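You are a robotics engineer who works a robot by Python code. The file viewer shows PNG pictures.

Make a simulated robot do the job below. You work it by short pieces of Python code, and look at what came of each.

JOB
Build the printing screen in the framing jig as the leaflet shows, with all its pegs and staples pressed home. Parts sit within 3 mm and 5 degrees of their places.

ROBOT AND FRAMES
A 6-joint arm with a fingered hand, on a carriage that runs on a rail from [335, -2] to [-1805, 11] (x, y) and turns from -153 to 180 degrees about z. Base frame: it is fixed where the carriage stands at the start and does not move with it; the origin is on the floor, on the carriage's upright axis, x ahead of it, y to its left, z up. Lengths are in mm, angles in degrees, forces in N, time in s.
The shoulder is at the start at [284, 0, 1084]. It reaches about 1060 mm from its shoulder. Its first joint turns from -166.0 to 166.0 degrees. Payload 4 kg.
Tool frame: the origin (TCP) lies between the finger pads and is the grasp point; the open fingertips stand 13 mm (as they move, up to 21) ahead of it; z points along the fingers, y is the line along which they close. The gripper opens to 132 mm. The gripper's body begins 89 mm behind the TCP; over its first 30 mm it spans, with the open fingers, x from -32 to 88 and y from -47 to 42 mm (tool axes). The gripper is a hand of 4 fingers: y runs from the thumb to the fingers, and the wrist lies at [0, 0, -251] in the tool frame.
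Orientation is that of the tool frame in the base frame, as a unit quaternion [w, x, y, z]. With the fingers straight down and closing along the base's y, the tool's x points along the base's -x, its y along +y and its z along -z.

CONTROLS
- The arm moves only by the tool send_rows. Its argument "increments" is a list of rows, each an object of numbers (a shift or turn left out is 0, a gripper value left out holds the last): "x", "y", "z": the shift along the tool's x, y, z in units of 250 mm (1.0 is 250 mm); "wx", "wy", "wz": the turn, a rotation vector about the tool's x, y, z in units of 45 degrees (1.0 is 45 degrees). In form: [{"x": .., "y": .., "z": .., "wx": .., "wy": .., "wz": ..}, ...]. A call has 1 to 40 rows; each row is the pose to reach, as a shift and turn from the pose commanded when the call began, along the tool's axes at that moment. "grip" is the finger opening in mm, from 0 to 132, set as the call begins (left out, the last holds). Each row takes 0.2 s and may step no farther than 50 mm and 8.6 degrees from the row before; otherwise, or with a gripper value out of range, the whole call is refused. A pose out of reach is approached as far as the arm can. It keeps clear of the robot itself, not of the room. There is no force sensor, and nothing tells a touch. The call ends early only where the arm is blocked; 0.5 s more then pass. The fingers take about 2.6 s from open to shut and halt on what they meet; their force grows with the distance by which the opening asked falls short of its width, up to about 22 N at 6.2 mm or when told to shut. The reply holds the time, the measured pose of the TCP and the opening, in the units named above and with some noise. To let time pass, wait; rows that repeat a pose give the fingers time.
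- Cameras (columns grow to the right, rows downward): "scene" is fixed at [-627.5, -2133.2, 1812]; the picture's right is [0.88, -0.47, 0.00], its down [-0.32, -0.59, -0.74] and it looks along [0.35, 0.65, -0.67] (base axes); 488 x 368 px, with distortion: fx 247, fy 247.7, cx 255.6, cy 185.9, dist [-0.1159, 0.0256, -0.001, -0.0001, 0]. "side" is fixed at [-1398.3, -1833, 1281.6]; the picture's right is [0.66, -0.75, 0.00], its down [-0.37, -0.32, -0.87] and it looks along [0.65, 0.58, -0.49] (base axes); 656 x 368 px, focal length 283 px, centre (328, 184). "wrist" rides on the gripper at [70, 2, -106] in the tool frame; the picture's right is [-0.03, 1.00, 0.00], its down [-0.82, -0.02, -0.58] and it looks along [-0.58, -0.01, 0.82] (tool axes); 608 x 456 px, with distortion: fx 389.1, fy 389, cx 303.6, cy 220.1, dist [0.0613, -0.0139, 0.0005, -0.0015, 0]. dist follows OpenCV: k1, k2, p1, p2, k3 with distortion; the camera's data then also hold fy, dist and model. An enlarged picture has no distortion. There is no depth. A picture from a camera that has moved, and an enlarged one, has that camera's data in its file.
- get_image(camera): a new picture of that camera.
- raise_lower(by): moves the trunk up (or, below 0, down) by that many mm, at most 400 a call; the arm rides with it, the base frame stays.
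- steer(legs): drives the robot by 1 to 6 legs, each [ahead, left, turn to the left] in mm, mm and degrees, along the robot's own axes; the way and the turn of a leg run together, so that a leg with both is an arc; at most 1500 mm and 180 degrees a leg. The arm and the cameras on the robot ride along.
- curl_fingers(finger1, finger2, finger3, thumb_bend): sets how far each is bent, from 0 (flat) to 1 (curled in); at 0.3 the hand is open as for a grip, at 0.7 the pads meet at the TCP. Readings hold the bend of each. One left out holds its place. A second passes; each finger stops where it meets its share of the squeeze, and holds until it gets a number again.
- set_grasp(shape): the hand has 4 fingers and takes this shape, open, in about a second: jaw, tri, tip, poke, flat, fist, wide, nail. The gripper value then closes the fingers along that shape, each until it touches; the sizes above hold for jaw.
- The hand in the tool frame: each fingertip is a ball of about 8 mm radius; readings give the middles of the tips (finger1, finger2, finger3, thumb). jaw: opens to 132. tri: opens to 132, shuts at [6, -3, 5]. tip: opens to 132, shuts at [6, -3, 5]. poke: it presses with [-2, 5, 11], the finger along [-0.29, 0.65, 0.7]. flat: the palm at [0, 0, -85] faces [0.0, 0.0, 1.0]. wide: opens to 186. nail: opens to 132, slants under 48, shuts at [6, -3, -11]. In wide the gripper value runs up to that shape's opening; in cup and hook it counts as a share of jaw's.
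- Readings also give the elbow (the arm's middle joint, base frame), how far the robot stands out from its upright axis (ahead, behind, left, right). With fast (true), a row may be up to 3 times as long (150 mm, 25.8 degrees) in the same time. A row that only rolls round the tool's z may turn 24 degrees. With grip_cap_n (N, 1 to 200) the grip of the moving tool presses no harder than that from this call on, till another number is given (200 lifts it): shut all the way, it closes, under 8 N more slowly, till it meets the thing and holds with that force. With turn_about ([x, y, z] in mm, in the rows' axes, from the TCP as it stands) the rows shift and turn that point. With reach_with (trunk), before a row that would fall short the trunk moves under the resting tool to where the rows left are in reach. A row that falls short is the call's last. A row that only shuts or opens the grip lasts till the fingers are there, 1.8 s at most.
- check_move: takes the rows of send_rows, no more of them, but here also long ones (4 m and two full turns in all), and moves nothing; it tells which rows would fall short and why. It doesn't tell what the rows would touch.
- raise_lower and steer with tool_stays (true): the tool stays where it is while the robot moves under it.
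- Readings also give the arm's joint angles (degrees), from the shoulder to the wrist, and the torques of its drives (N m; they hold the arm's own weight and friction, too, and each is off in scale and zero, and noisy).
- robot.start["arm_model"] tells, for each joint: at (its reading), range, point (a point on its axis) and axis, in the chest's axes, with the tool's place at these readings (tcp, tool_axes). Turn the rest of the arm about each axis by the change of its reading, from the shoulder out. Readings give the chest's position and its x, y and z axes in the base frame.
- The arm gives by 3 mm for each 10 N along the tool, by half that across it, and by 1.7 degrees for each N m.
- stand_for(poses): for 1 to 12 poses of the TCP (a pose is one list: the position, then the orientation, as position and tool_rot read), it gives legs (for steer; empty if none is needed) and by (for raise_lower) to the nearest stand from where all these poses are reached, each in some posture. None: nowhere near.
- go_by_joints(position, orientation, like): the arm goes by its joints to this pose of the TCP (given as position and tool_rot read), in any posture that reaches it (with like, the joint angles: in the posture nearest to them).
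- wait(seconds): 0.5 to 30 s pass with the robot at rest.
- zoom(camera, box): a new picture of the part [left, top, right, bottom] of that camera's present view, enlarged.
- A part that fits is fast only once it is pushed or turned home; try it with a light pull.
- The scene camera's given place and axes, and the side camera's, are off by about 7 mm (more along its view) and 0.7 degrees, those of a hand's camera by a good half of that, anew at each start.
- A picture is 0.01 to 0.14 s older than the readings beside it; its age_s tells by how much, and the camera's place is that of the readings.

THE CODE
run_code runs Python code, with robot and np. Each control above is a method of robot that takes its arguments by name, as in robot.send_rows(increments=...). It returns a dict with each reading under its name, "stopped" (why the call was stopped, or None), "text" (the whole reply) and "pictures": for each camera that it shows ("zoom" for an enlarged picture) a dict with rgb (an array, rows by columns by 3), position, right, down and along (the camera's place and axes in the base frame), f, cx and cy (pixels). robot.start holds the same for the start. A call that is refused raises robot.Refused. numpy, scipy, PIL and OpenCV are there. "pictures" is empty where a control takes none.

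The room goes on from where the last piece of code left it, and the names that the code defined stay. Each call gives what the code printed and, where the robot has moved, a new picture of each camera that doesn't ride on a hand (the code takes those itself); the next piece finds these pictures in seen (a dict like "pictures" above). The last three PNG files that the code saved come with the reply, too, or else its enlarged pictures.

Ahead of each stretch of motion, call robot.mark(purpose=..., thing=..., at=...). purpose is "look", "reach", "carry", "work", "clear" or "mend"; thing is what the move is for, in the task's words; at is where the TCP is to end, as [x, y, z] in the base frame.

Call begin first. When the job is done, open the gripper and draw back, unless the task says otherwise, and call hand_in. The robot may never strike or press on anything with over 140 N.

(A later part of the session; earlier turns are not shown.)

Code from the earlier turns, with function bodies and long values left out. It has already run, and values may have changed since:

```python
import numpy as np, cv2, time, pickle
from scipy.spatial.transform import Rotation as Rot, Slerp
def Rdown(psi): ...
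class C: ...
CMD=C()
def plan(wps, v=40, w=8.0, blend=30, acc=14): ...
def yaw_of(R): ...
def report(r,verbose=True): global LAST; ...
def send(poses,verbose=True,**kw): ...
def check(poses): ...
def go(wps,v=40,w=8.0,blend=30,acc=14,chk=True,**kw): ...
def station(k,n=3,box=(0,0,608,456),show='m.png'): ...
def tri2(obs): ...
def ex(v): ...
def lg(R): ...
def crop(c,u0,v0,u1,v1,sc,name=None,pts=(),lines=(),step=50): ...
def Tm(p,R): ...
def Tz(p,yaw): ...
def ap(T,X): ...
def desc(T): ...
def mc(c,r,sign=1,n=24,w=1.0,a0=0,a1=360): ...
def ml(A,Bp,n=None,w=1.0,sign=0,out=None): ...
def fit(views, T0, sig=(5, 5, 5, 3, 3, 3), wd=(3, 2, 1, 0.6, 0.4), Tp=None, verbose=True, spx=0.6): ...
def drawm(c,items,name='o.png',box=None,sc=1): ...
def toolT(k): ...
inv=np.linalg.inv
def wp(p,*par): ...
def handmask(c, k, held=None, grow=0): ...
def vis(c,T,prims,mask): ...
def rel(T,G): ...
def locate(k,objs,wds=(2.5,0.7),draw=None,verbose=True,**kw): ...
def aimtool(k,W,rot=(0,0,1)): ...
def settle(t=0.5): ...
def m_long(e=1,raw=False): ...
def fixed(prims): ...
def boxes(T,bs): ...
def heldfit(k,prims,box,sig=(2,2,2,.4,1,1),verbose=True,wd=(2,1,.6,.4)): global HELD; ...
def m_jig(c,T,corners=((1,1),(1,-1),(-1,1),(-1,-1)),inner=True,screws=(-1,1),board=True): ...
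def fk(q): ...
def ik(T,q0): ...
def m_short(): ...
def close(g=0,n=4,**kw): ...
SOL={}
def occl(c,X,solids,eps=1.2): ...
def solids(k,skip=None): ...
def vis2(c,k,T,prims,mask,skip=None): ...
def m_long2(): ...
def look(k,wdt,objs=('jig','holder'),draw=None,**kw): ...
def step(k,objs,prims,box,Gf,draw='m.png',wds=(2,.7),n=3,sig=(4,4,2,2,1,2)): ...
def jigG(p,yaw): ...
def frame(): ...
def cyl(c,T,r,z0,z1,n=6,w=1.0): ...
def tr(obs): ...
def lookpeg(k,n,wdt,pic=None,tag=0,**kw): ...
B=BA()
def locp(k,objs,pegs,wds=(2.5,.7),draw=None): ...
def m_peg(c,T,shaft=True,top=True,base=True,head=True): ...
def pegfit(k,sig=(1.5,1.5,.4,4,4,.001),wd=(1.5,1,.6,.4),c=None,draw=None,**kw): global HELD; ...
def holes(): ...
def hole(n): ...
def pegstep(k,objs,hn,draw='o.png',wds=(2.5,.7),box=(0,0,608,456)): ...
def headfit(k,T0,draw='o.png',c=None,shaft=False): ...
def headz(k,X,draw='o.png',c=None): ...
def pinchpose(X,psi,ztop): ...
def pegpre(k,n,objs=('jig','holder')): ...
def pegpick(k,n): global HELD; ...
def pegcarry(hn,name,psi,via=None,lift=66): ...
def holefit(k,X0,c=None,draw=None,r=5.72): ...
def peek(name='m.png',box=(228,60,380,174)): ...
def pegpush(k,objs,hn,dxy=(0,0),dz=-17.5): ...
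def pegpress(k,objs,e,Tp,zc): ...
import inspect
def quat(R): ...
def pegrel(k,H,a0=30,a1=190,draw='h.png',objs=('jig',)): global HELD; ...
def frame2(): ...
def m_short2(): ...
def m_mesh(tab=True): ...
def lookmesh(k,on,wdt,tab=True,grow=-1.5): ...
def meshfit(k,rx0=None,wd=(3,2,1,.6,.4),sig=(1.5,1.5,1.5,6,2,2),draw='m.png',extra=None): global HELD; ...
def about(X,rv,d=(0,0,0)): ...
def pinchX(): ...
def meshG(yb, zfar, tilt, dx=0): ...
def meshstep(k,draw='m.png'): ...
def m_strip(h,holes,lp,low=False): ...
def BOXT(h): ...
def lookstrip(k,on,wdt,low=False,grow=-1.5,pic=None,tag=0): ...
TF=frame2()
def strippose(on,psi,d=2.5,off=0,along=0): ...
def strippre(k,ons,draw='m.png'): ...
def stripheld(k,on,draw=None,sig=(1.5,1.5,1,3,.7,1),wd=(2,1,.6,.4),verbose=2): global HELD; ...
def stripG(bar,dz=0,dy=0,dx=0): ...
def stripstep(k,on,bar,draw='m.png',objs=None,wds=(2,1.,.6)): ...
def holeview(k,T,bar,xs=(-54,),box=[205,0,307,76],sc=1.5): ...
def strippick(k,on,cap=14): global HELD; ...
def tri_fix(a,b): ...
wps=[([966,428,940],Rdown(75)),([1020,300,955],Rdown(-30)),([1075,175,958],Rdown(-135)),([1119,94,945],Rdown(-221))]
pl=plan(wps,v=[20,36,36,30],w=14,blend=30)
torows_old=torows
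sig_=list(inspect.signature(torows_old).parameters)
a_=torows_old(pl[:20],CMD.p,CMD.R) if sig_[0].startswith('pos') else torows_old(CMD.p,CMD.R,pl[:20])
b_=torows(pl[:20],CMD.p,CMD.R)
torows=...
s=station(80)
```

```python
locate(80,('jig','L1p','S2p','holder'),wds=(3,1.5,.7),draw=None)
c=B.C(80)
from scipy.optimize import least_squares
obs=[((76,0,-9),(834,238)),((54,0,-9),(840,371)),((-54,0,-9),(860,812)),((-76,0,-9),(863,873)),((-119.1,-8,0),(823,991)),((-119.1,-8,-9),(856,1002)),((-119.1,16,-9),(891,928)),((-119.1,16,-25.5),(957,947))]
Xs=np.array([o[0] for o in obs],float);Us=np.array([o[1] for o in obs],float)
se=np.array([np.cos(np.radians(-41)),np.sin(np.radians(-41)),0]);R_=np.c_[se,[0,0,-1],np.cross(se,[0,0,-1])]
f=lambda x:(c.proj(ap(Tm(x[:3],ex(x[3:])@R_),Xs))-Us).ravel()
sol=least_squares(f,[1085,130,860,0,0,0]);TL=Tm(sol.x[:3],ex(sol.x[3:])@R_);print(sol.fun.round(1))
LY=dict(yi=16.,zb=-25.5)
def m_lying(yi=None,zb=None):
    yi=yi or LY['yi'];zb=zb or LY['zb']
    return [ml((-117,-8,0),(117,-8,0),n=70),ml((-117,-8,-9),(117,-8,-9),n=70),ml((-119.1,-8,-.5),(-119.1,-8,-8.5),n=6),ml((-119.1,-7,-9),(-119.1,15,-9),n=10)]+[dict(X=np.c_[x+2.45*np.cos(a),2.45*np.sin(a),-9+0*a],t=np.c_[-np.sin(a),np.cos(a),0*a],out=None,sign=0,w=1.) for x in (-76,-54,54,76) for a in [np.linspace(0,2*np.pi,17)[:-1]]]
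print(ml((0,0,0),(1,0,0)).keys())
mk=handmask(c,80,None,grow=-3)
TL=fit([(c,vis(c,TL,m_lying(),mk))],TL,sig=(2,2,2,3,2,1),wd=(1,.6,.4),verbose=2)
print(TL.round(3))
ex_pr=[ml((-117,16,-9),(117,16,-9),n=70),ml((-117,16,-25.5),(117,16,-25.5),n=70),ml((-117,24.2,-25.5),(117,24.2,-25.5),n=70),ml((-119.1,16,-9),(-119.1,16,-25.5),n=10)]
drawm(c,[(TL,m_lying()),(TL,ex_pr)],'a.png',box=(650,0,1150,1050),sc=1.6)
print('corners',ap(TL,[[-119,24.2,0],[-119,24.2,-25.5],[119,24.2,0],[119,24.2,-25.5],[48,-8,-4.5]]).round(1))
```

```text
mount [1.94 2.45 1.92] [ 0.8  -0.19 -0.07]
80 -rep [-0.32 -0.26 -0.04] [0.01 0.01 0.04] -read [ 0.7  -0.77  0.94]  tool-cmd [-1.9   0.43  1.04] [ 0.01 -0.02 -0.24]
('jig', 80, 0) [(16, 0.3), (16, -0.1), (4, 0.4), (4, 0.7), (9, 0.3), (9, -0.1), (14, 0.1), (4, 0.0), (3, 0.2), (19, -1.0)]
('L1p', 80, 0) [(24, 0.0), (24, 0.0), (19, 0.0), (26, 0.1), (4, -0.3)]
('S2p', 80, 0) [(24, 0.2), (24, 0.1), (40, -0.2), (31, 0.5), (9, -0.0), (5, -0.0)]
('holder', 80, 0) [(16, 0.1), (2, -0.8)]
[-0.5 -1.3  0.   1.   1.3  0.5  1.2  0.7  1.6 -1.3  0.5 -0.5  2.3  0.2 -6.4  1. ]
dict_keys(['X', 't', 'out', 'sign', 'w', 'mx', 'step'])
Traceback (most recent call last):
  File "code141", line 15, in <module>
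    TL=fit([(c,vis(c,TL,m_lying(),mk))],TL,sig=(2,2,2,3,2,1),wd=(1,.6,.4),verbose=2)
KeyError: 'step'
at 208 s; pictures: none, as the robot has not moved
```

```python
def m_lying(): return [ml((-117,-8,0),(117,-8,0),n=70),ml((-117,-8,-9),(117,-8,-9),n=70),ml((-119.1,-8,-.5),(-119.1,-8,-8.5),n=6),ml((-119.1,-7,-9),(-119.1,15,-9),n=10)]+[mc((x,0,-9),2.45,n=16) for x in (-76,-54,54,76)]
TL=fit([(c,vis(c,TL,m_lying(),mk))],TL,sig=(2,2,2,3,2,1),wd=(1,.6,.4),verbose=2)
print(TL.round(3))
ex_pr=[ml((-117,16,-9),(117,16,-9),n=70),ml((-117,16,-25.5),(117,16,-25.5),n=70),ml((-117,24.2,-25.5),(117,24.2,-25.5),n=70),ml((-119.1,16,-9),(-119.1,16,-25.5),n=10)]
drawm(c,[(TL,m_lying()),(TL,ex_pr)],'a.png',box=(650,0,1150,1050),sc=1.6)
print('corners',ap(TL,[[-119,24.2,0],[-119,24.2,-25.5],[119,24.2,0],[119,24.2,-25.5],[48,-8,-4.5]]).round(1))
c77=B.C(77)
print(tri2([(c77,(160,220)),(c,(1003,470))]),tri2([(c77,(381,822)),(c,(1334,198))]))
for z in (843,845,847): print(z,c.onz((1334,198),z).round(1),c.onz((1291,136),z).round(1),c77.onz((381,822),z).round(1),c77.onz((160,220),z).round(1),c77.onz((298,214),z).round(1),c.onz((695,187),z).round(1))
for z in (824,826,828): print(z,c.onz((1402,265),z).round(1),c.onz((1035,543),z).round(1),c.onz((611,102),z).round(1),c77.onz((1088,100),z).round(1),B.C(68).onz((553,119),z).round(1))
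```

```text
p [1089.23  146.35  858.48] rpy [-110.28   -6.76  -42.69] | n 214 med px 0.06 inl 1.00 sd [0.14 0.18 0.42 0.22 0.21 0.04]
   per prim [(67, -0.0), (67, 0.0), (6, -0.1), (10, -0.1), (16, 0.0), (16, 0.1), (16, 0.0), (16, 0.0)]
[[   0.73   -0.15    0.67 1089.23]
 [  -0.67   -0.33    0.66  146.35]
 [   0.12   -0.93   -0.34  858.48]
 [   0.      0.      0.      1.  ]]
corners [[ 998.6  218.5  821.9]
 [ 981.7  201.6  830.7]
 [1172.4   58.3  850. ]
 [1155.4   41.4  858.7]
 [1122.5  113.7  873.1]]
(array([1077.23,  104.64,  834.94]), [6.427707254275018, 2.7831395078362493]) (array([1082.04,   28.22,  844.61]), [0.8752181094560451, 0.6549810416648935])
843 [1081.5   28.   843. ] [1094.9   28.1  843. ] [1080.9   26.8  843. ] [1081.6  106.6  843. ] [1095.5  106.7  843. ] [1156.7  106.9  843. ]
845 [1082.3   28.2  845. ] [1095.6   28.3  845. ] [1082.2   28.6  845. ] [1082.9  107.   845. ] [1096.5  107.2  845. ] [1156.7  106.3  845. ]
847 [1083.1   28.4  847. ] [1096.2   28.5  847. ] [1083.4   30.3  847. ] [1084.1  107.5  847. ] [1097.5  107.6  847. ] [1156.8  105.8  847. ]
824 [1054.4   23.1  824. ] [1055.1  113.4  824. ] [1175.6  112.4  824. ] [1175.7  111.8  824. ] [1055.8  112.3  824. ]
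826 [1055.4   23.3  826. ] [1056.1  112.8  826. ] [1175.6  111.8  826. ] [1175.5  112.1  826. ] [1056.4  112.6  826. ]
828 [1056.3   23.6  828. ] [1057.   112.2  828. ] [1175.5  111.3  828. ] [1175.2  112.4  828. ] [1056.9  113.   828. ]
at 208 s; pictures: a.png
```

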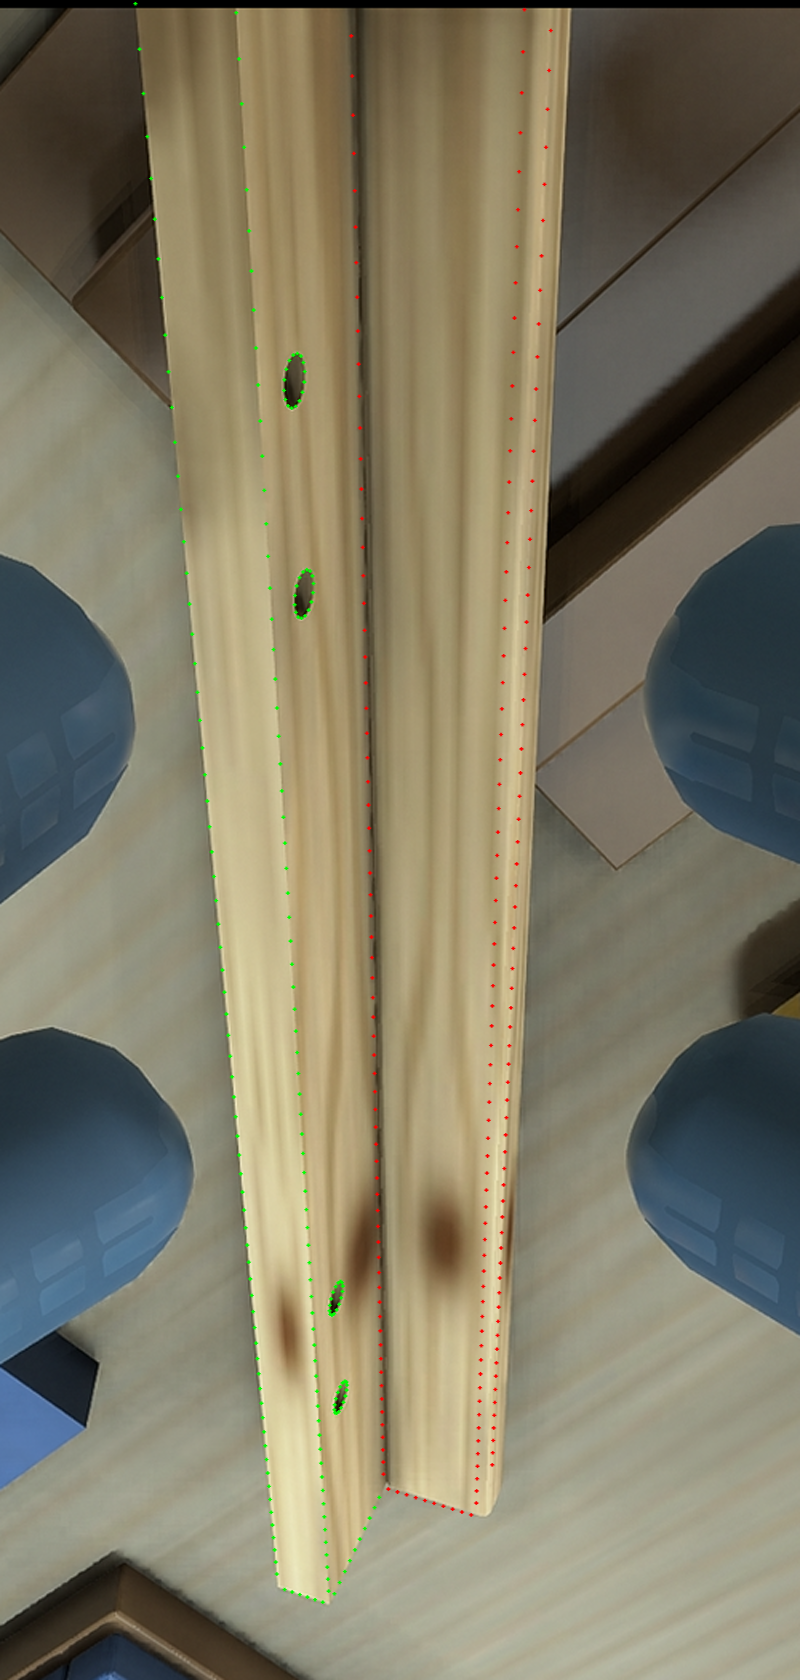

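```python
c=B.C(80)
for yi,zb in ((16,-26),(16.5,-27),(16.5,-28),(17,-27),(16,-27),(16,-28)):
    pr=m_lying()+[ml((-117,yi,-9),(117,yi,-9),n=40,w=.3),ml((-117,24.2-.3,zb+.1),(117,24.2-.3,zb+.1),n=70),ml((-119.1,yi,-10),(-119.1,yi,zb+1),n=10)]
    print(yi,zb);T_=fit([(c,vis(c,TL,pr,mk))],TL,sig=(2,2,2,3,3,1),wd=(2,1,.6,.4),verbose=2)
locate(79,('jig','S1p','L1p','holder'),wds=(1.5,.7),draw=None,verbose=False)
B.obj['Mp']['lev']=('bartop',-5,3)
def lookmp(k,wdt):
    c=B.C(k);T=B.obj['Mp']['T'];mk=handmask(c,k,None,grow=-1.5)
    pr=m_mesh(False)+[wp(ml((-76,228,0),(-15,228,0),n=20),('ml',(0,1,0)),('mr',(0,-1,0))),wp(ml((15,228,0),(76,228,0),n=20),('ml',(0,1,0)),('mr',(0,-1,0)))]
    pr=vis2(c,k,T,pr,mk,'Mp');B.see('Mp',k,pr,wdt);return c,(T,fixed(pr))
for wdt in (2,1,.6):
    for k in (70,71,72,73,74,75,79,80): lookmp(k,wdt)
    B.solve(it=6,verbose=False)
print(desc(B.obj['Mp']['T']),{n:round(float(B.par[n][0]),2) for n in 'mw ml mr'.split()},B.levz)
c,it=lookmp(79,.6);drawm(c,[it],'a.png')
```

```text
16 -26
p [1090.13  144.68  860.7 ] rpy [-112.7    -7.48  -42.76] | n 323 med px 0.32 inl 0.95 sd [0.14 0.15 0.36 0.1  0.17 0.02]
   per prim [(67, 0.2), (66, -0.2), (6, -1.4), (10, 0.4), (16, -0.2), (16, 0.5), (15, -0.3), (13, 0.1), (38, -0.3), (66, -0.3), (10, 0.2)]
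16.5 -27
p [1089.4   145.93  859.05] rpy [-111.22   -6.94  -42.71] | n 328 med px 0.21 inl 0.98 sd [0.11 0.12 0.32 0.08 0.16 0.02]
   per prim [(67, 0.0), (67, -0.2), (6, -0.4), (10, 0.2), (16, 0.3), (16, 0.3), (16, 0.2), (16, 0.2), (38, 0.3), (66, -0.2), (10, -0.2)]
16.5 -28
p [1089.04  146.74  857.9 ] rpy [-109.55   -6.55  -42.67] | n 329 med px 0.15 inl 1.00 sd [0.11 0.12 0.32 0.08 0.16 0.02]
   per prim [(68, 0.0), (67, 0.1), (6, 0.5), (10, -0.3), (16, 0.1), (16, 0.1), (16, -0.0), (16, 0.0), (38, -0.7), (66, 0.1), (10, -0.1)]
17 -27
p [1089.34  145.99  858.9 ] rpy [-111.32   -6.87  -42.71] | n 328 med px 0.24 inl 0.99 sd [0.11 0.12 0.33 0.08 0.17 0.02]
   per prim [(67, 0.0), (67, -0.2), (6, -0.1), (10, 0.4), (16, 0.3), (16, 0.3), (16, 0.2), (16, 0.2), (38, -0.7), (66, -0.2), (10, -1.2)]
16 -27
p [1089.49  145.83  859.23] rpy [-111.11   -7.11  -42.72] | n 328 med px 0.22 inl 1.00 sd [0.11 0.12 0.33 0.09 0.16 0.02]
   per prim [(67, 0.0), (67, -0.1), (6, -1.1), (10, -0.2), (16, -0.0), (16, 0.2), (16, 0.2), (16, 0.2), (38, 0.7), (66, -0.2), (10, 0.4)]
16 -28
p [1089.15  146.63  858.16] rpy [-109.4    -6.7   -42.68] | n 329 med px 0.20 inl 0.99 sd [0.11 0.12 0.32 0.08 0.16 0.02]
   per prim [(68, -0.0), (67, 0.2), (6, -0.1), (10, -0.6), (16, 0.1), (16, 0.1), (16, -0.0), (16, 0.0), (38, -0.6), (66, 0.1), (10, 0.6)]
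p [868.1  317.3  846.53] rpy [ 0.  -0.  -0.5] {'mw': 0.27, 'ml': 2.44, 'mr': -0.12} {'bartop': np.float64(851.9101496149239)}
at 208 s; pictures: a.png
```

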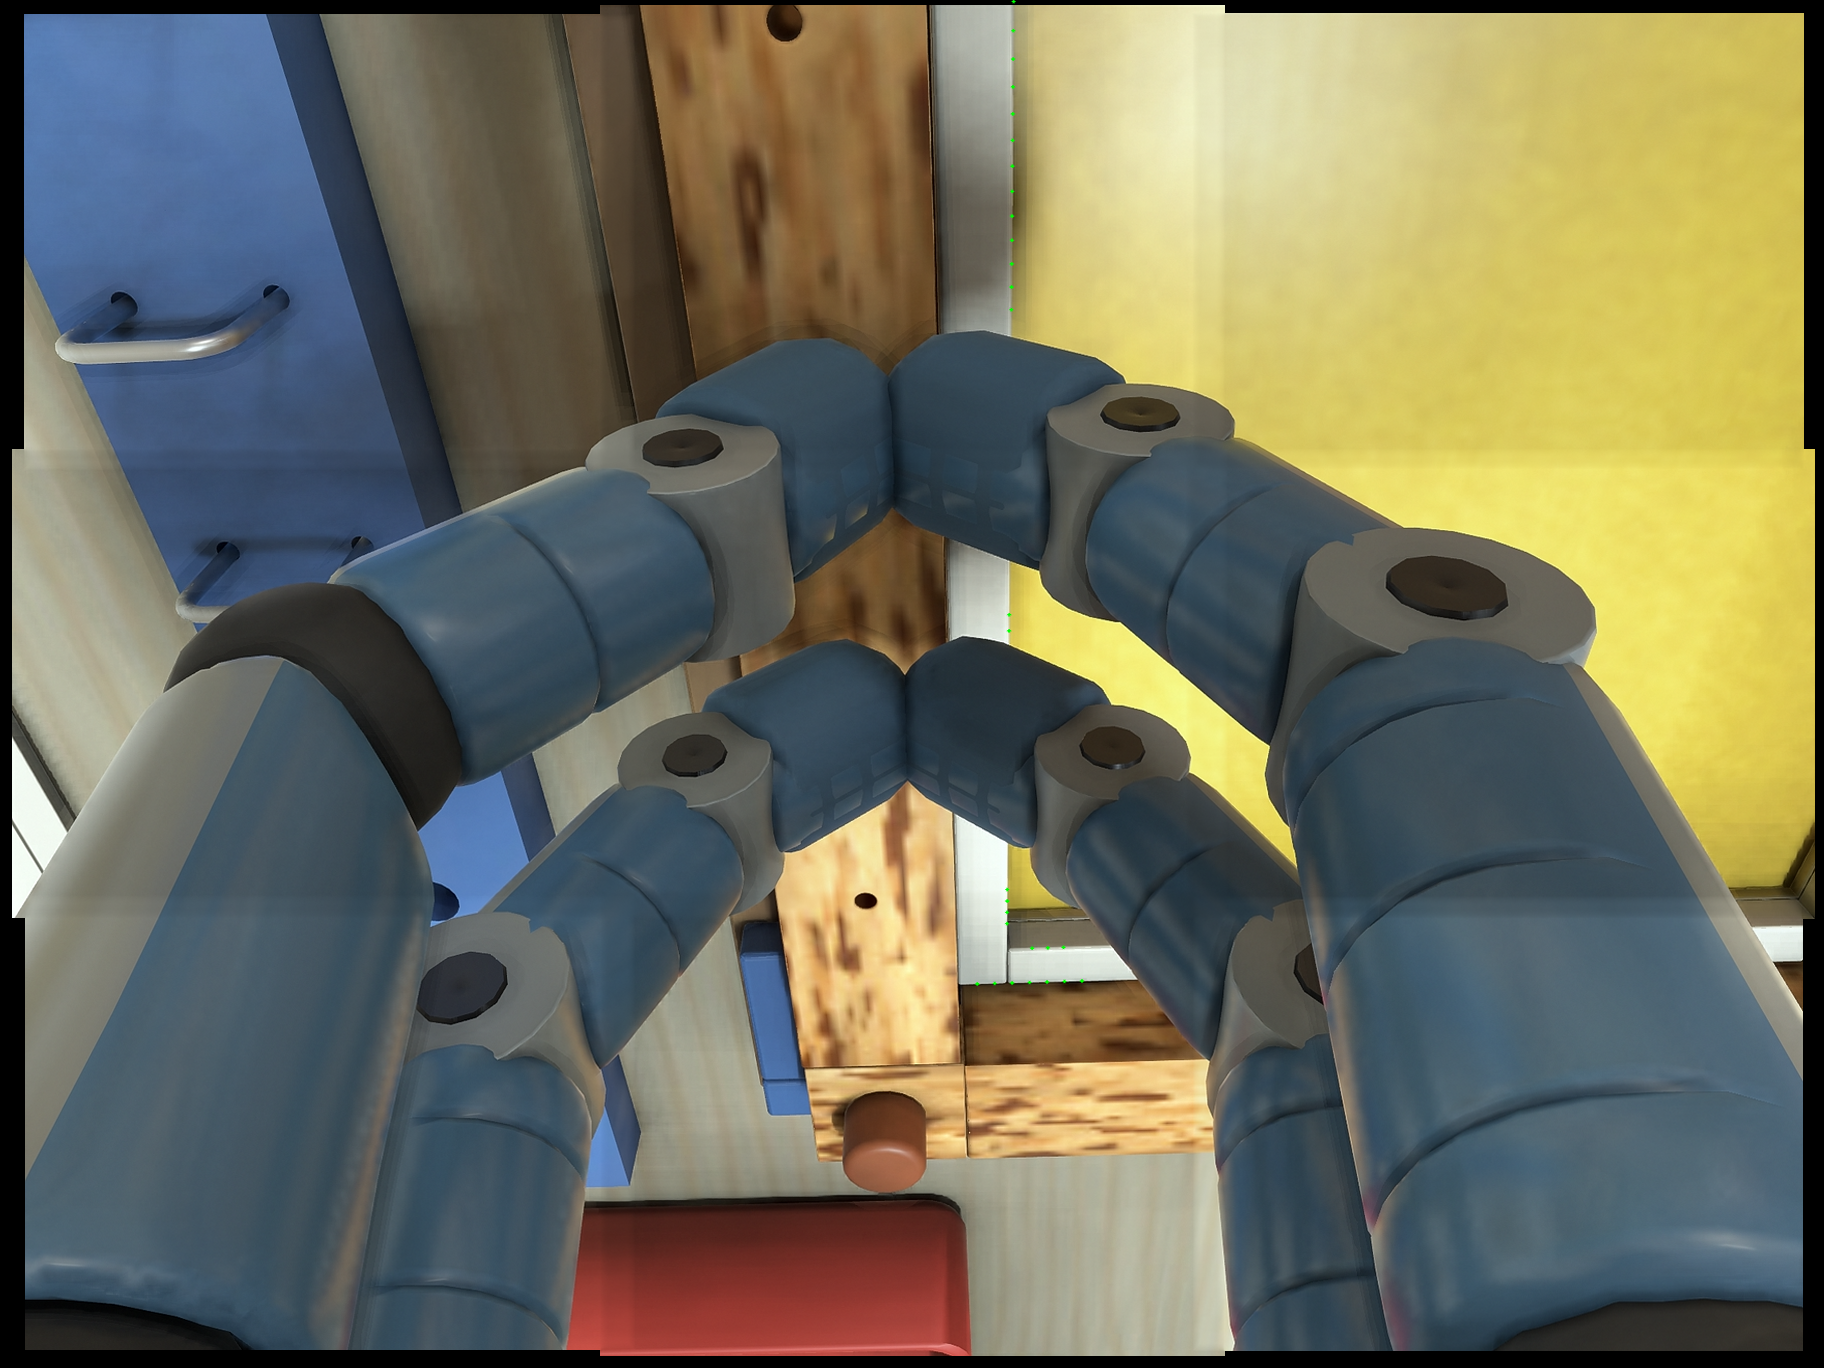

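```python
c,it=lookmp(74,.6);drawm(c,[it],'a.png',box=(1000,900,1400,1300),sc=3)
c=B.C(74)
for z in (843,845,847,849):
    print(z,[ap(inv(TF),c.onz(u,z))[:2].round(1) for u in ((1150,1058.5),(1150,1022))],[ap(inv(TF),B.C(79).onz(u,z))[:2].round(1) for u in ((1050,982),(1050,947),(1013,100))])
c=B.C(79);crop(c,930,880,1180,1180,4,'b.png')
```

```text
843 [array([ -57.8, -119.6]), array([ -58.5, -109.1])] [array([ 71.3, 122.4]), array([ 71.5, 112. ]), array([ 79.9, -42.2])]
845 [array([ -58.3, -116.9]), array([ -59. , -106.6])] [array([ 71.5, 120. ]), array([ 71.8, 109.8]), array([ 80. , -42.5])]
847 [array([ -58.8, -114.3]), array([ -59.4, -104. ])] [array([ 71.8, 117.7]), array([ 72. , 107.6]), array([ 80.2, -42.8])]
849 [array([ -59.3, -111.6]), array([ -59.9, -101.5])] [array([ 72. , 115.3]), array([ 72.3, 105.3]), array([ 80.3, -43.2])]
at 208 s; pictures: a.png, b.png
```

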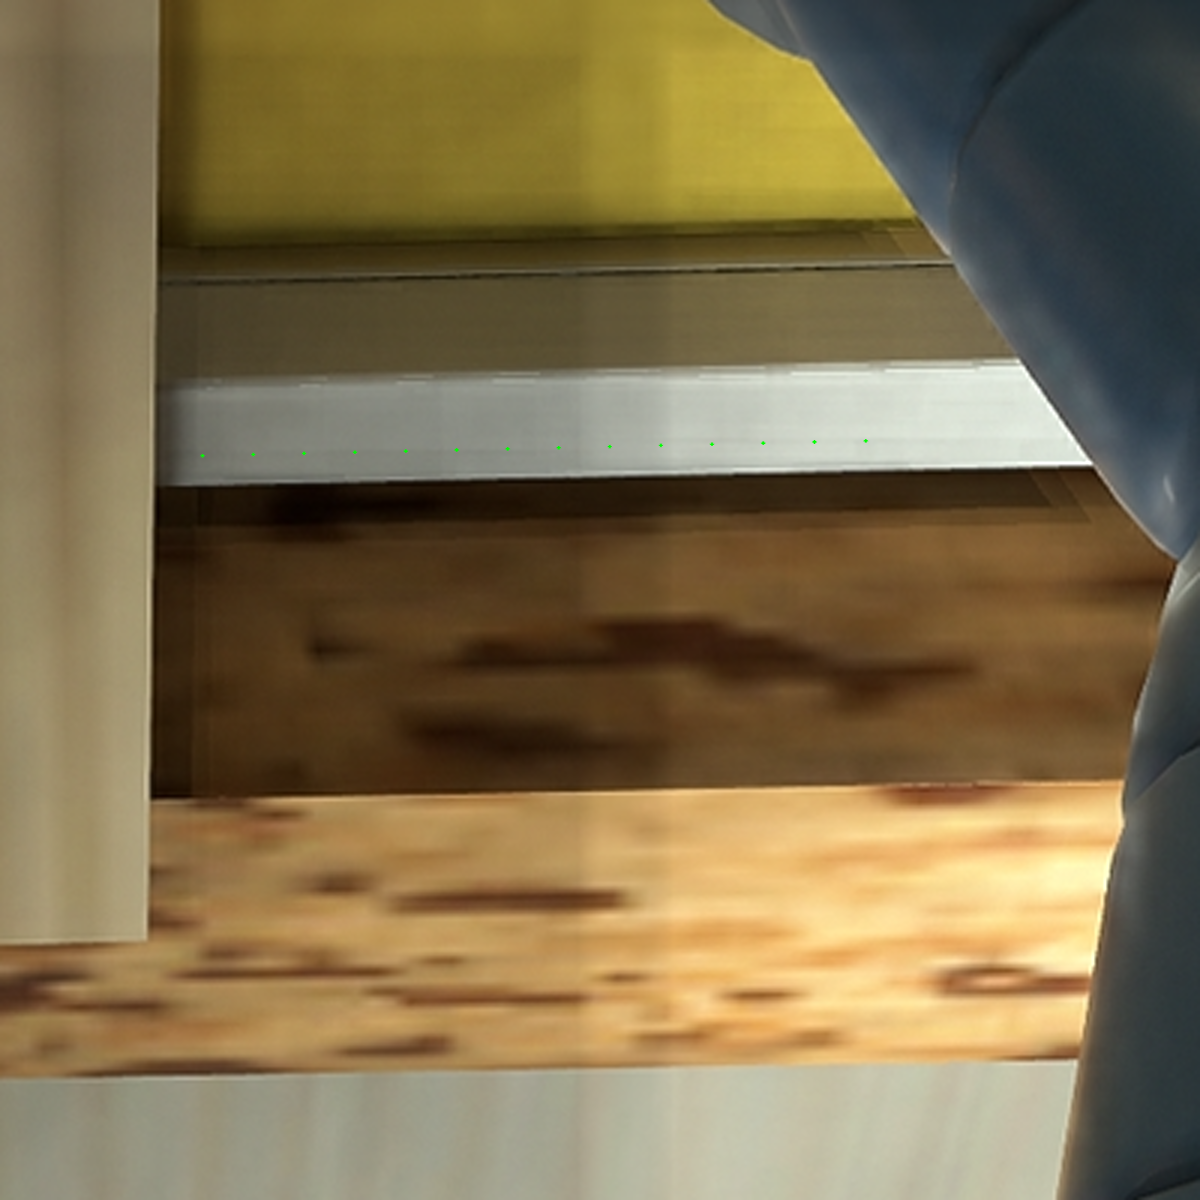

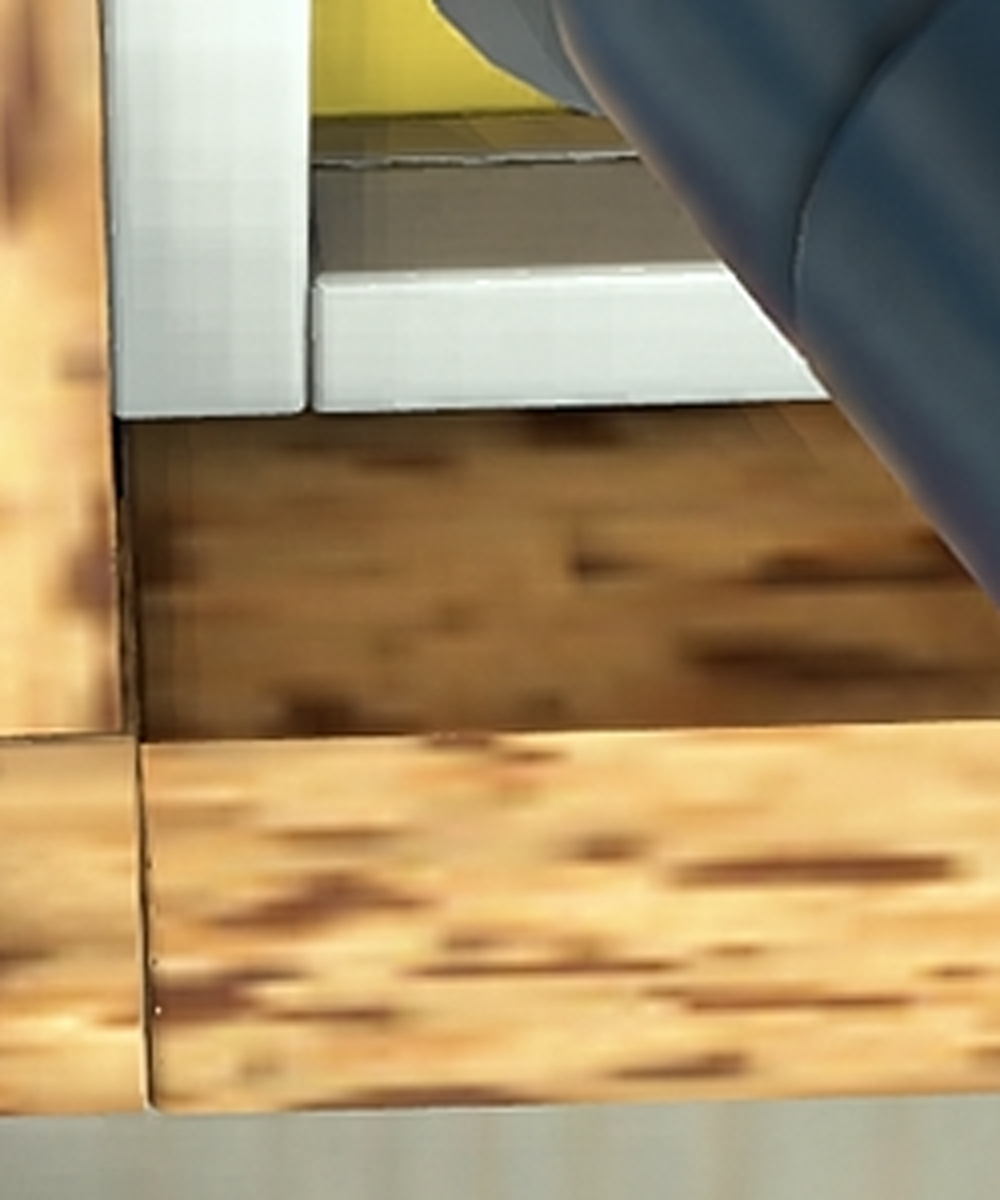

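```python
for key in list(B.eo):
    if key[0]=='Mp': B.eo.pop(key)
B.par['ml'][0]=0.;B.obj['Mp']['T']=Tz(ap(TF,[0.7,-117.2,-19]),-0.45);B.obj['Mp']['lev']=('bartop',-7,1.)
for wdt in (1,.6):
    for k in (70,71,72,73,74,75,79): lookmp(k,wdt)
    B.solve(it=6,verbose=False)
print(desc(B.obj['Mp']['T']),ap(inv(TF),B.obj['Mp']['T'][:3,3]),{n:round(float(B.par[n][0]),2) for n in 'mw ml mr'.split()})
def BOXT(h): return [((-h,-8,-9),(h,24.2,0)),((-h,16.5,-28),(h,24.2,0))]
SOL['TA']=(BOXT(119.1),76,1e9)
c=B.C(80);pr=m_lying()+[ml((-117,24.2-.3,-27.7),(117,24.2-.3,-27.7),n=70),ml((-119.1,16.4,-10),(-119.1,16.4,-27),n=10)]
TL=fit([(c,vis(c,TL,pr,handmask(c,80,None,grow=-3)))],TL,sig=(2,2,2,3,3,1),wd=(1,.6,.4),verbose=True)
# finger joints in the tool frame (shut)
c=B.C(79);Tt=toolT(79);Ti=inv(Tt)
def pin(u,x):
    d=Ti[:3,:3]@(c.onz(u,850)-c.p);o=ap(Ti,c.p);return o+d*(x-o[0])/d[0]
print('DIP',pin((1139,412),28).round(1),pin((1112,747),-8).round(1),'housing',pin((1235,420),27).round(1),'PIP',pin((1446,587),29.5).round(1),'housing',pin((1596,610),28.5).round(1))
q=np.array(LAST['joint angles']);print(desc(fk(q)),LAST['position'])
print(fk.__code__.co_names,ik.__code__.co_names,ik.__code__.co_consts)
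```

```text
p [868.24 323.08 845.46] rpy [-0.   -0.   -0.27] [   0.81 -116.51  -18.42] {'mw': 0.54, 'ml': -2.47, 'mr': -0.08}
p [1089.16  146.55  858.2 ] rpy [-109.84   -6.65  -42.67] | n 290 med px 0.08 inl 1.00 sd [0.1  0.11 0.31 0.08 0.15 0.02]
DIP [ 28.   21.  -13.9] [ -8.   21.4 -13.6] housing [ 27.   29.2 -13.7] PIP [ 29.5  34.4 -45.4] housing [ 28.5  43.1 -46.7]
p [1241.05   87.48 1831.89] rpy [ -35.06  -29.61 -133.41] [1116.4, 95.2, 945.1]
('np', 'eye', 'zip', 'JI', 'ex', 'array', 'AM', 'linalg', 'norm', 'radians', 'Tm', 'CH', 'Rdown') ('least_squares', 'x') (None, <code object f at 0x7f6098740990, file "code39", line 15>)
at 208 s; pictures: none, as the robot has not moved
```

```python
AMm=robot.start['arm_model'];JJ=[0,1,3,4,5,6]
def chestT(): return Tm(np.array(LAST['chest position']),np.array(LAST['chest axes']).T)
def FK(q6):
    T=np.eye(4)
    for j,qq in zip(JJ,q6):
        a=np.array(AMm['axis'][j]);a=a/np.linalg.norm(a);R=ex(a*np.radians(qq-AMm['at'][j]));p=np.array(AMm['point'][j]);T=T@Tm(p-R@p,R)
    return chestT()@T@Tm(np.array(AMm['tcp']),Rot.from_matrix(np.array(AMm['tool_axes']).T).as_matrix())
def IK(p,R,q0):
    def f(q):
        T=FK(q);return np.r_[T[:3,3]-p,300*lg(T[:3,:3]@R.T),1e-3*(q-q0)]
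    return least_squares(f,q0).x
qn=lambda:np.array(LAST['joint angles'])[JJ]
print(desc(FK(qn())),LAST['position'])
# pinch pose on the lying strip: tool x = strip X, tool z = strip +Y, tool y = -strip Z
Hp=Tm(np.array([65,-1-4.7,-4.5]),np.c_[[1,0,0],[0,0,-1],[0,1,0]].astype(float))
W1=TL@Hp;print('pick',desc(W1),W1[:3,2].round(2))
def rolledG(theta,xc=1169,yc=54,zc=826):
    Rn=Tz([0,0,0],-90.4)[:3,:3]@ex(np.radians([90-theta,0,0])*np.array([-1,0,0]))
    return Tm(np.array([xc,yc,zc])-Rn@[0,24.2,-28],Rn)
G2=rolledG(62);W2=G2@Hp;print('rolled',W2[:3,3].round(1),W2[:3,:3].round(2))
q1=IK(W1[:3,3],W1[:3,:3],qn());print(q1.round(1))
for seed in ([60,50,110,0,-30,160],[60,50,110,-150,30,20],[60,50,110,150,30,20]):
    print(IK(W2[:3,3],W2[:3,:3],np.array(seed,float)).round(1))
sv=(CMD.p.copy(),CMD.R.copy());CMD.p,CMD.R=W1[:3,3].copy(),W1[:3,:3].copy()
pl=plan([(W1[:3,3]+[0,0,45],W1[:3,:3]),(W2[:3,3]+[0,0,45],W2[:3,:3]),(W2[:3,3],W2[:3,:3])],v=[12,20,8],w=6,blend=15);CMD.p,CMD.R=sv
q=q1.copy()
for p,R in pl:
    q=IK(p,R,q);print(p.round(0),q.round(1))
```

```text
p [1117.25   94.84  945.77] rpy [-179.93    0.05  -41.28] [1116.4, 95.2, 945.1]
pick p [1134.48  101.64  872.57] rpy [160.16  -6.65 -42.67] [-0.15 -0.32 -0.93]
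rolled [1153.2  -10.9  860.8] [[-0.01 -0.47  0.88]
 [-1.    0.   -0.01]
 [ 0.   -0.88 -0.47]]
[ 43.9  57.5  65.6 -20.7  67.1 142.9]
[ 66.2  51.  109.8 -28.9 -44.7 190.3]
[  66.2   51.   109.8 -208.9   44.7   10.3]
[ 66.2  51.  109.8 151.1  44.7  10.3]
[1134.  102.  881.] [ 43.9  56.8  65.6 -20.6  67.8 142.6]
[1134.  102.  893.] [ 43.9  56.   65.4 -20.4  68.8 142.2]
[1134.  102.  905.] [ 43.9  55.1  65.2 -20.3  69.7 141.9]
[1135.   96.  915.] [ 45.1  52.4  68.4 -18.6  65.6 142.8]
[1137.   88.  916.] [ 46.8  49.7  72.9 -16.5  59.  144.1]
[1138.   81.  915.] [ 48.4  47.5  77.2 -14.2  52.2 145. ]
[1139.   74.  915.] [ 50.1  45.5  81.3 -11.6  45.4 145.3]
[1140.   66.  914.] [ 51.7  43.8  85.2  -8.5  38.5 144.9]
[1142.   59.  913.] [ 53.4  42.4  89.   -4.2  31.6 143.4]
[1143.   51.  912.] [ 55.1  41.3  92.5   1.9  24.8 139.7]
[1144.   44.  912.] [ 56.7  40.5  95.8  12.2  18.3 131.8]
[1145.   36.  911.] [ 58.3  40.   98.9  31.9  12.8 114.6]
[1147.   29.  910.] [ 59.9  40.  101.7  68.3  10.3  80.5]
[1148.   21.  909.] [ 61.3  40.2 104.2 105.6  12.6  45.5]
[1149.   14.  908.] [ 62.7  40.9 106.4 126.1  18.1  27.3]
[1150.    7.  908.] [ 63.9  41.9 108.3 136.8  24.7  19.1]
[1152.   -1.  906.] [ 65.   43.3 109.8 143.3  31.7  15.2]
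[1153.   -8.  901.] [ 65.9  45.5 110.8 147.9  39.   13.2]
[1153.  -11.  891.] [ 66.2  47.3 110.8 149.7  42.3  12.3]
[1153.  -11.  883.] [ 66.2  48.2 110.6 150.1  43.   11.7]
[1153.  -11.  875.] [ 66.2  49.2 110.4 150.5  43.6  11.2]
[1153.  -11.  867.] [ 66.2  50.2 110.1 150.8  44.2  10.7]
[1153.  -11.  861.] [ 66.2  51.  109.8 151.1  44.7  10.3]
at 208 s; pictures: none, as the robot has not moved
```

```python
print(LAST["joints allow a turn about the tool's z of"])
p,R=W1[:3,3]-[-1.2,0.4,0.8],W1[:3,:3]
robot.mark(purpose='mend',thing='second long strip',at=list(p.round(1)))
r=go([(p-R[:,2]*36,R),(p,R)],v=[12,9],w=5,blend=12,grip=28)
s=station(81,show=None);B.add_station(81,s)
locate(81,('jig','L1p','S2p','holder'),wds=(3,1.5,.7),draw=None,verbose=False);B.show([81])
def lyfit(k,T0,sig=(2,2,2,3,3,1),wd=(2,1,.6,.4),draw='m.png'):
    c=B.C(k);pr=[ml((-117,-8,0),(117,-8,0),n=70),ml((-117,-8,-9),(117,-8,-9),n=70),ml((-119.1,-8,-.5),(-119.1,-8,-8.5),n=6),ml((119.1,-8,-.5),(119.1,-8,-8.5),n=6),ml((-117,16.4,-27.8),(117,16.4,-27.8),n=70,w=.6),ml((-119.1,16.4,-10),(-119.1,16.4,-27),n=10),ml((119.1,16.4,-10),(119.1,16.4,-27),n=10)]
    O=Tz([65,0,-4.5],0);pr=vis(c,T0,pr,handmask(c,k,None,grow=-3));pr=[dict(p,X=p['X']-O[:3,3]) for p in pr]
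    T=fit([(c,pr)],T0@O,sig=sig,wd=wd,verbose=2)
    if draw: drawm(c,[(T,pr)],draw)
    T=T@inv(O);print('tool in strip',desc(inv(Hp)@inv(T)@toolT(k)));return T
T=lyfit(81,TL)
```

```text
[50.0, -290.0]
t 210.4 cmd [1135.7  101.2  871.8] yaw 134.93 | dp [-1.  -0.7 -0.4] dr [ 0.11 -0.35 -0.06] | w 28.2 stopped None chest [456.3, 192.4, 1085.2] 
   tips [[18.0, 22.7, 4.7], [-18.1, 21.5, 5.2], [-18.1, -21.5, 4.9], [17.7, -21.6, 5.4]] 
   q [44.1, 57.4, 0.0, 65.8, -20.6, 66.7, 142.9] tau [-0.92, -30.06, 0.1, -7.87, -0.3, 0.25, 0.07]
cam in cmd tool [  70.61    3.92 -105.13] [0.36 0.16 0.14]
81 -rep [-0.23  0.78  0.26] [ 0.02  0.01 -0.01] -read [ 0.37 -0.7   0.16]  tool-cmd [-0.61 -1.44 -0.21] [ 0.16 -0.38 -0.04]
p [1135.33  100.93  870.96] rpy [-108.79   -7.67  -42.43] | n 199 med px 0.30 inl 0.92 sd [0.06 0.05 0.21 0.12 0.12 0.03]
   per prim [(61, 0.2), (61, -0.3), (6, -0.1), (51, -0.1), (10, 0.1), (10, 0.1)]
tool in strip p [0.65 1.13 5.54] rpy [-0.72 -0.9   0.04]
at 210 s; pictures: scene, side, m.png
```

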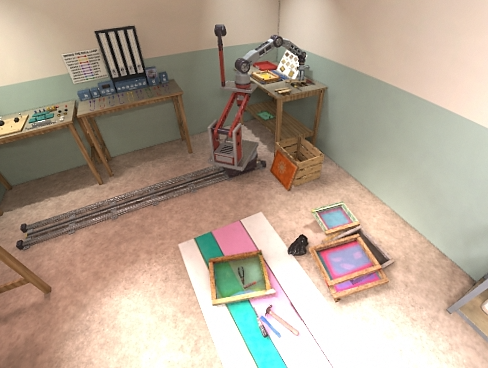

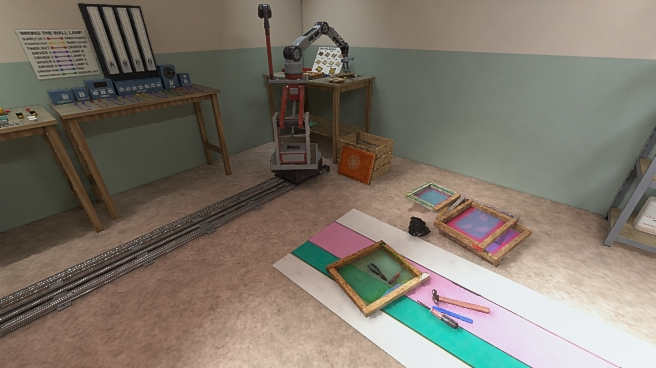

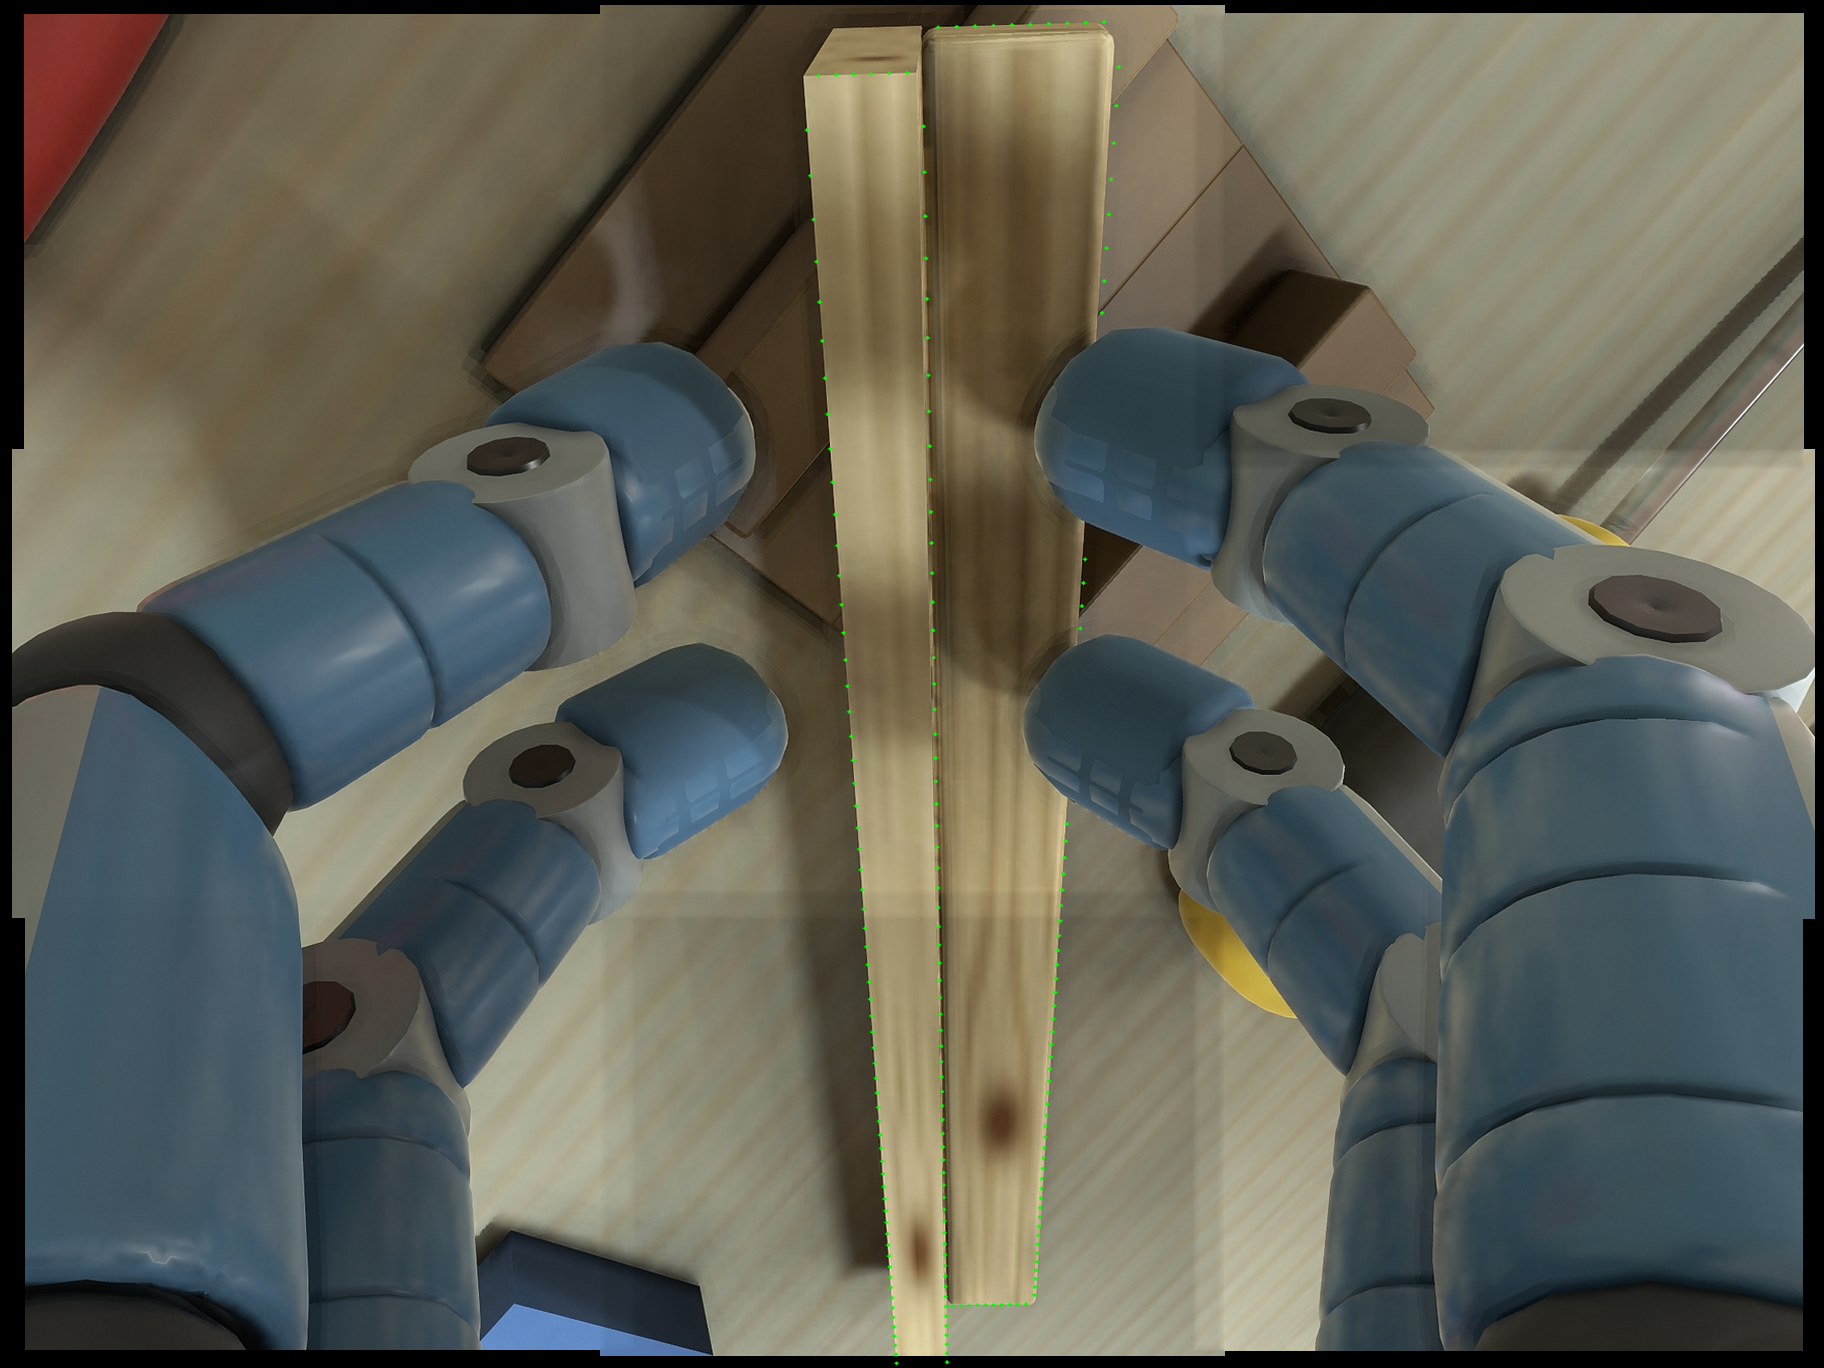

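```python
c0=B.C(80);c1=B.C(81)
pr0=m_lying()+[ml((-117,24.2-.3,-27.7),(117,24.2-.3,-27.7),n=70,w=.5),ml((-119.1,16.4,-10),(-119.1,16.4,-27),n=10)]
pr1=[ml((-117,-8,0),(117,-8,0),n=70),ml((-117,-8,-9),(117,-8,-9),n=70),ml((119.1,-8,-.5),(119.1,-8,-8.5),n=6),ml((119.1,24.2,-.5),(119.1,24.2,-8.5),n=6),ml((-119.1,16.4,-10),(-119.1,16.4,-27),n=10),ml((-117,16.9,-27.7),(117,16.9,-27.7),n=70,w=.5)]
T=fit([(c0,vis(c0,TL,pr0,handmask(c0,80,None,grow=-3))),(c1,vis(c1,TL,pr1,handmask(c1,81,None,grow=-3)))],TL,sig=(2,2,2,3,3,1),wd=(3,2,1,.6,.4),verbose=2)
print('tool in strip',desc(inv(Hp)@inv(T)@toolT(81)))
print('corners',ap(T,[[-119,24.2,0],[119,24.2,0]]).round(1))
a,b=ap(T,[[-119,24.2,0],[119,24.2,0]])
for x in (1142.6,1156.6): print(x,(a+(b-a)*(x-a[0])/(b[0]-a[0])).round(1))
drawm(c1,[(T,pr1)],'m.png',box=(700,0,1200,1368),sc=1.3)
```

```text
p [1088.54  147.27  856.27] rpy [-110.42   -6.27  -42.64] | n 479 med px 0.49 inl 0.89 sd [0.06 0.06 0.07 0.1  0.08 0.02]
   per prim [(68, 0.2), (67, -0.2), (6, -0.6), (10, -0.5), (16, 0.0), (16, 0.3), (16, -0.0), (16, 0.0), (66, -0.5), (10, 0.2), (61, 1.4), (62, -0.5), None, (2, 1.0), (10, -0.0), (53, 0.8)]
tool in strip p [ 2.66  1.46 -0.56] rpy [0.94 0.48 0.31]
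corners [[ 997.6  219.5  820.7]
 [1171.7   59.2  846.7]]
1142.6 [1142.6   86.   842.4]
1156.6 [1156.6   73.1  844.5]
at 210 s; pictures: m.png
```

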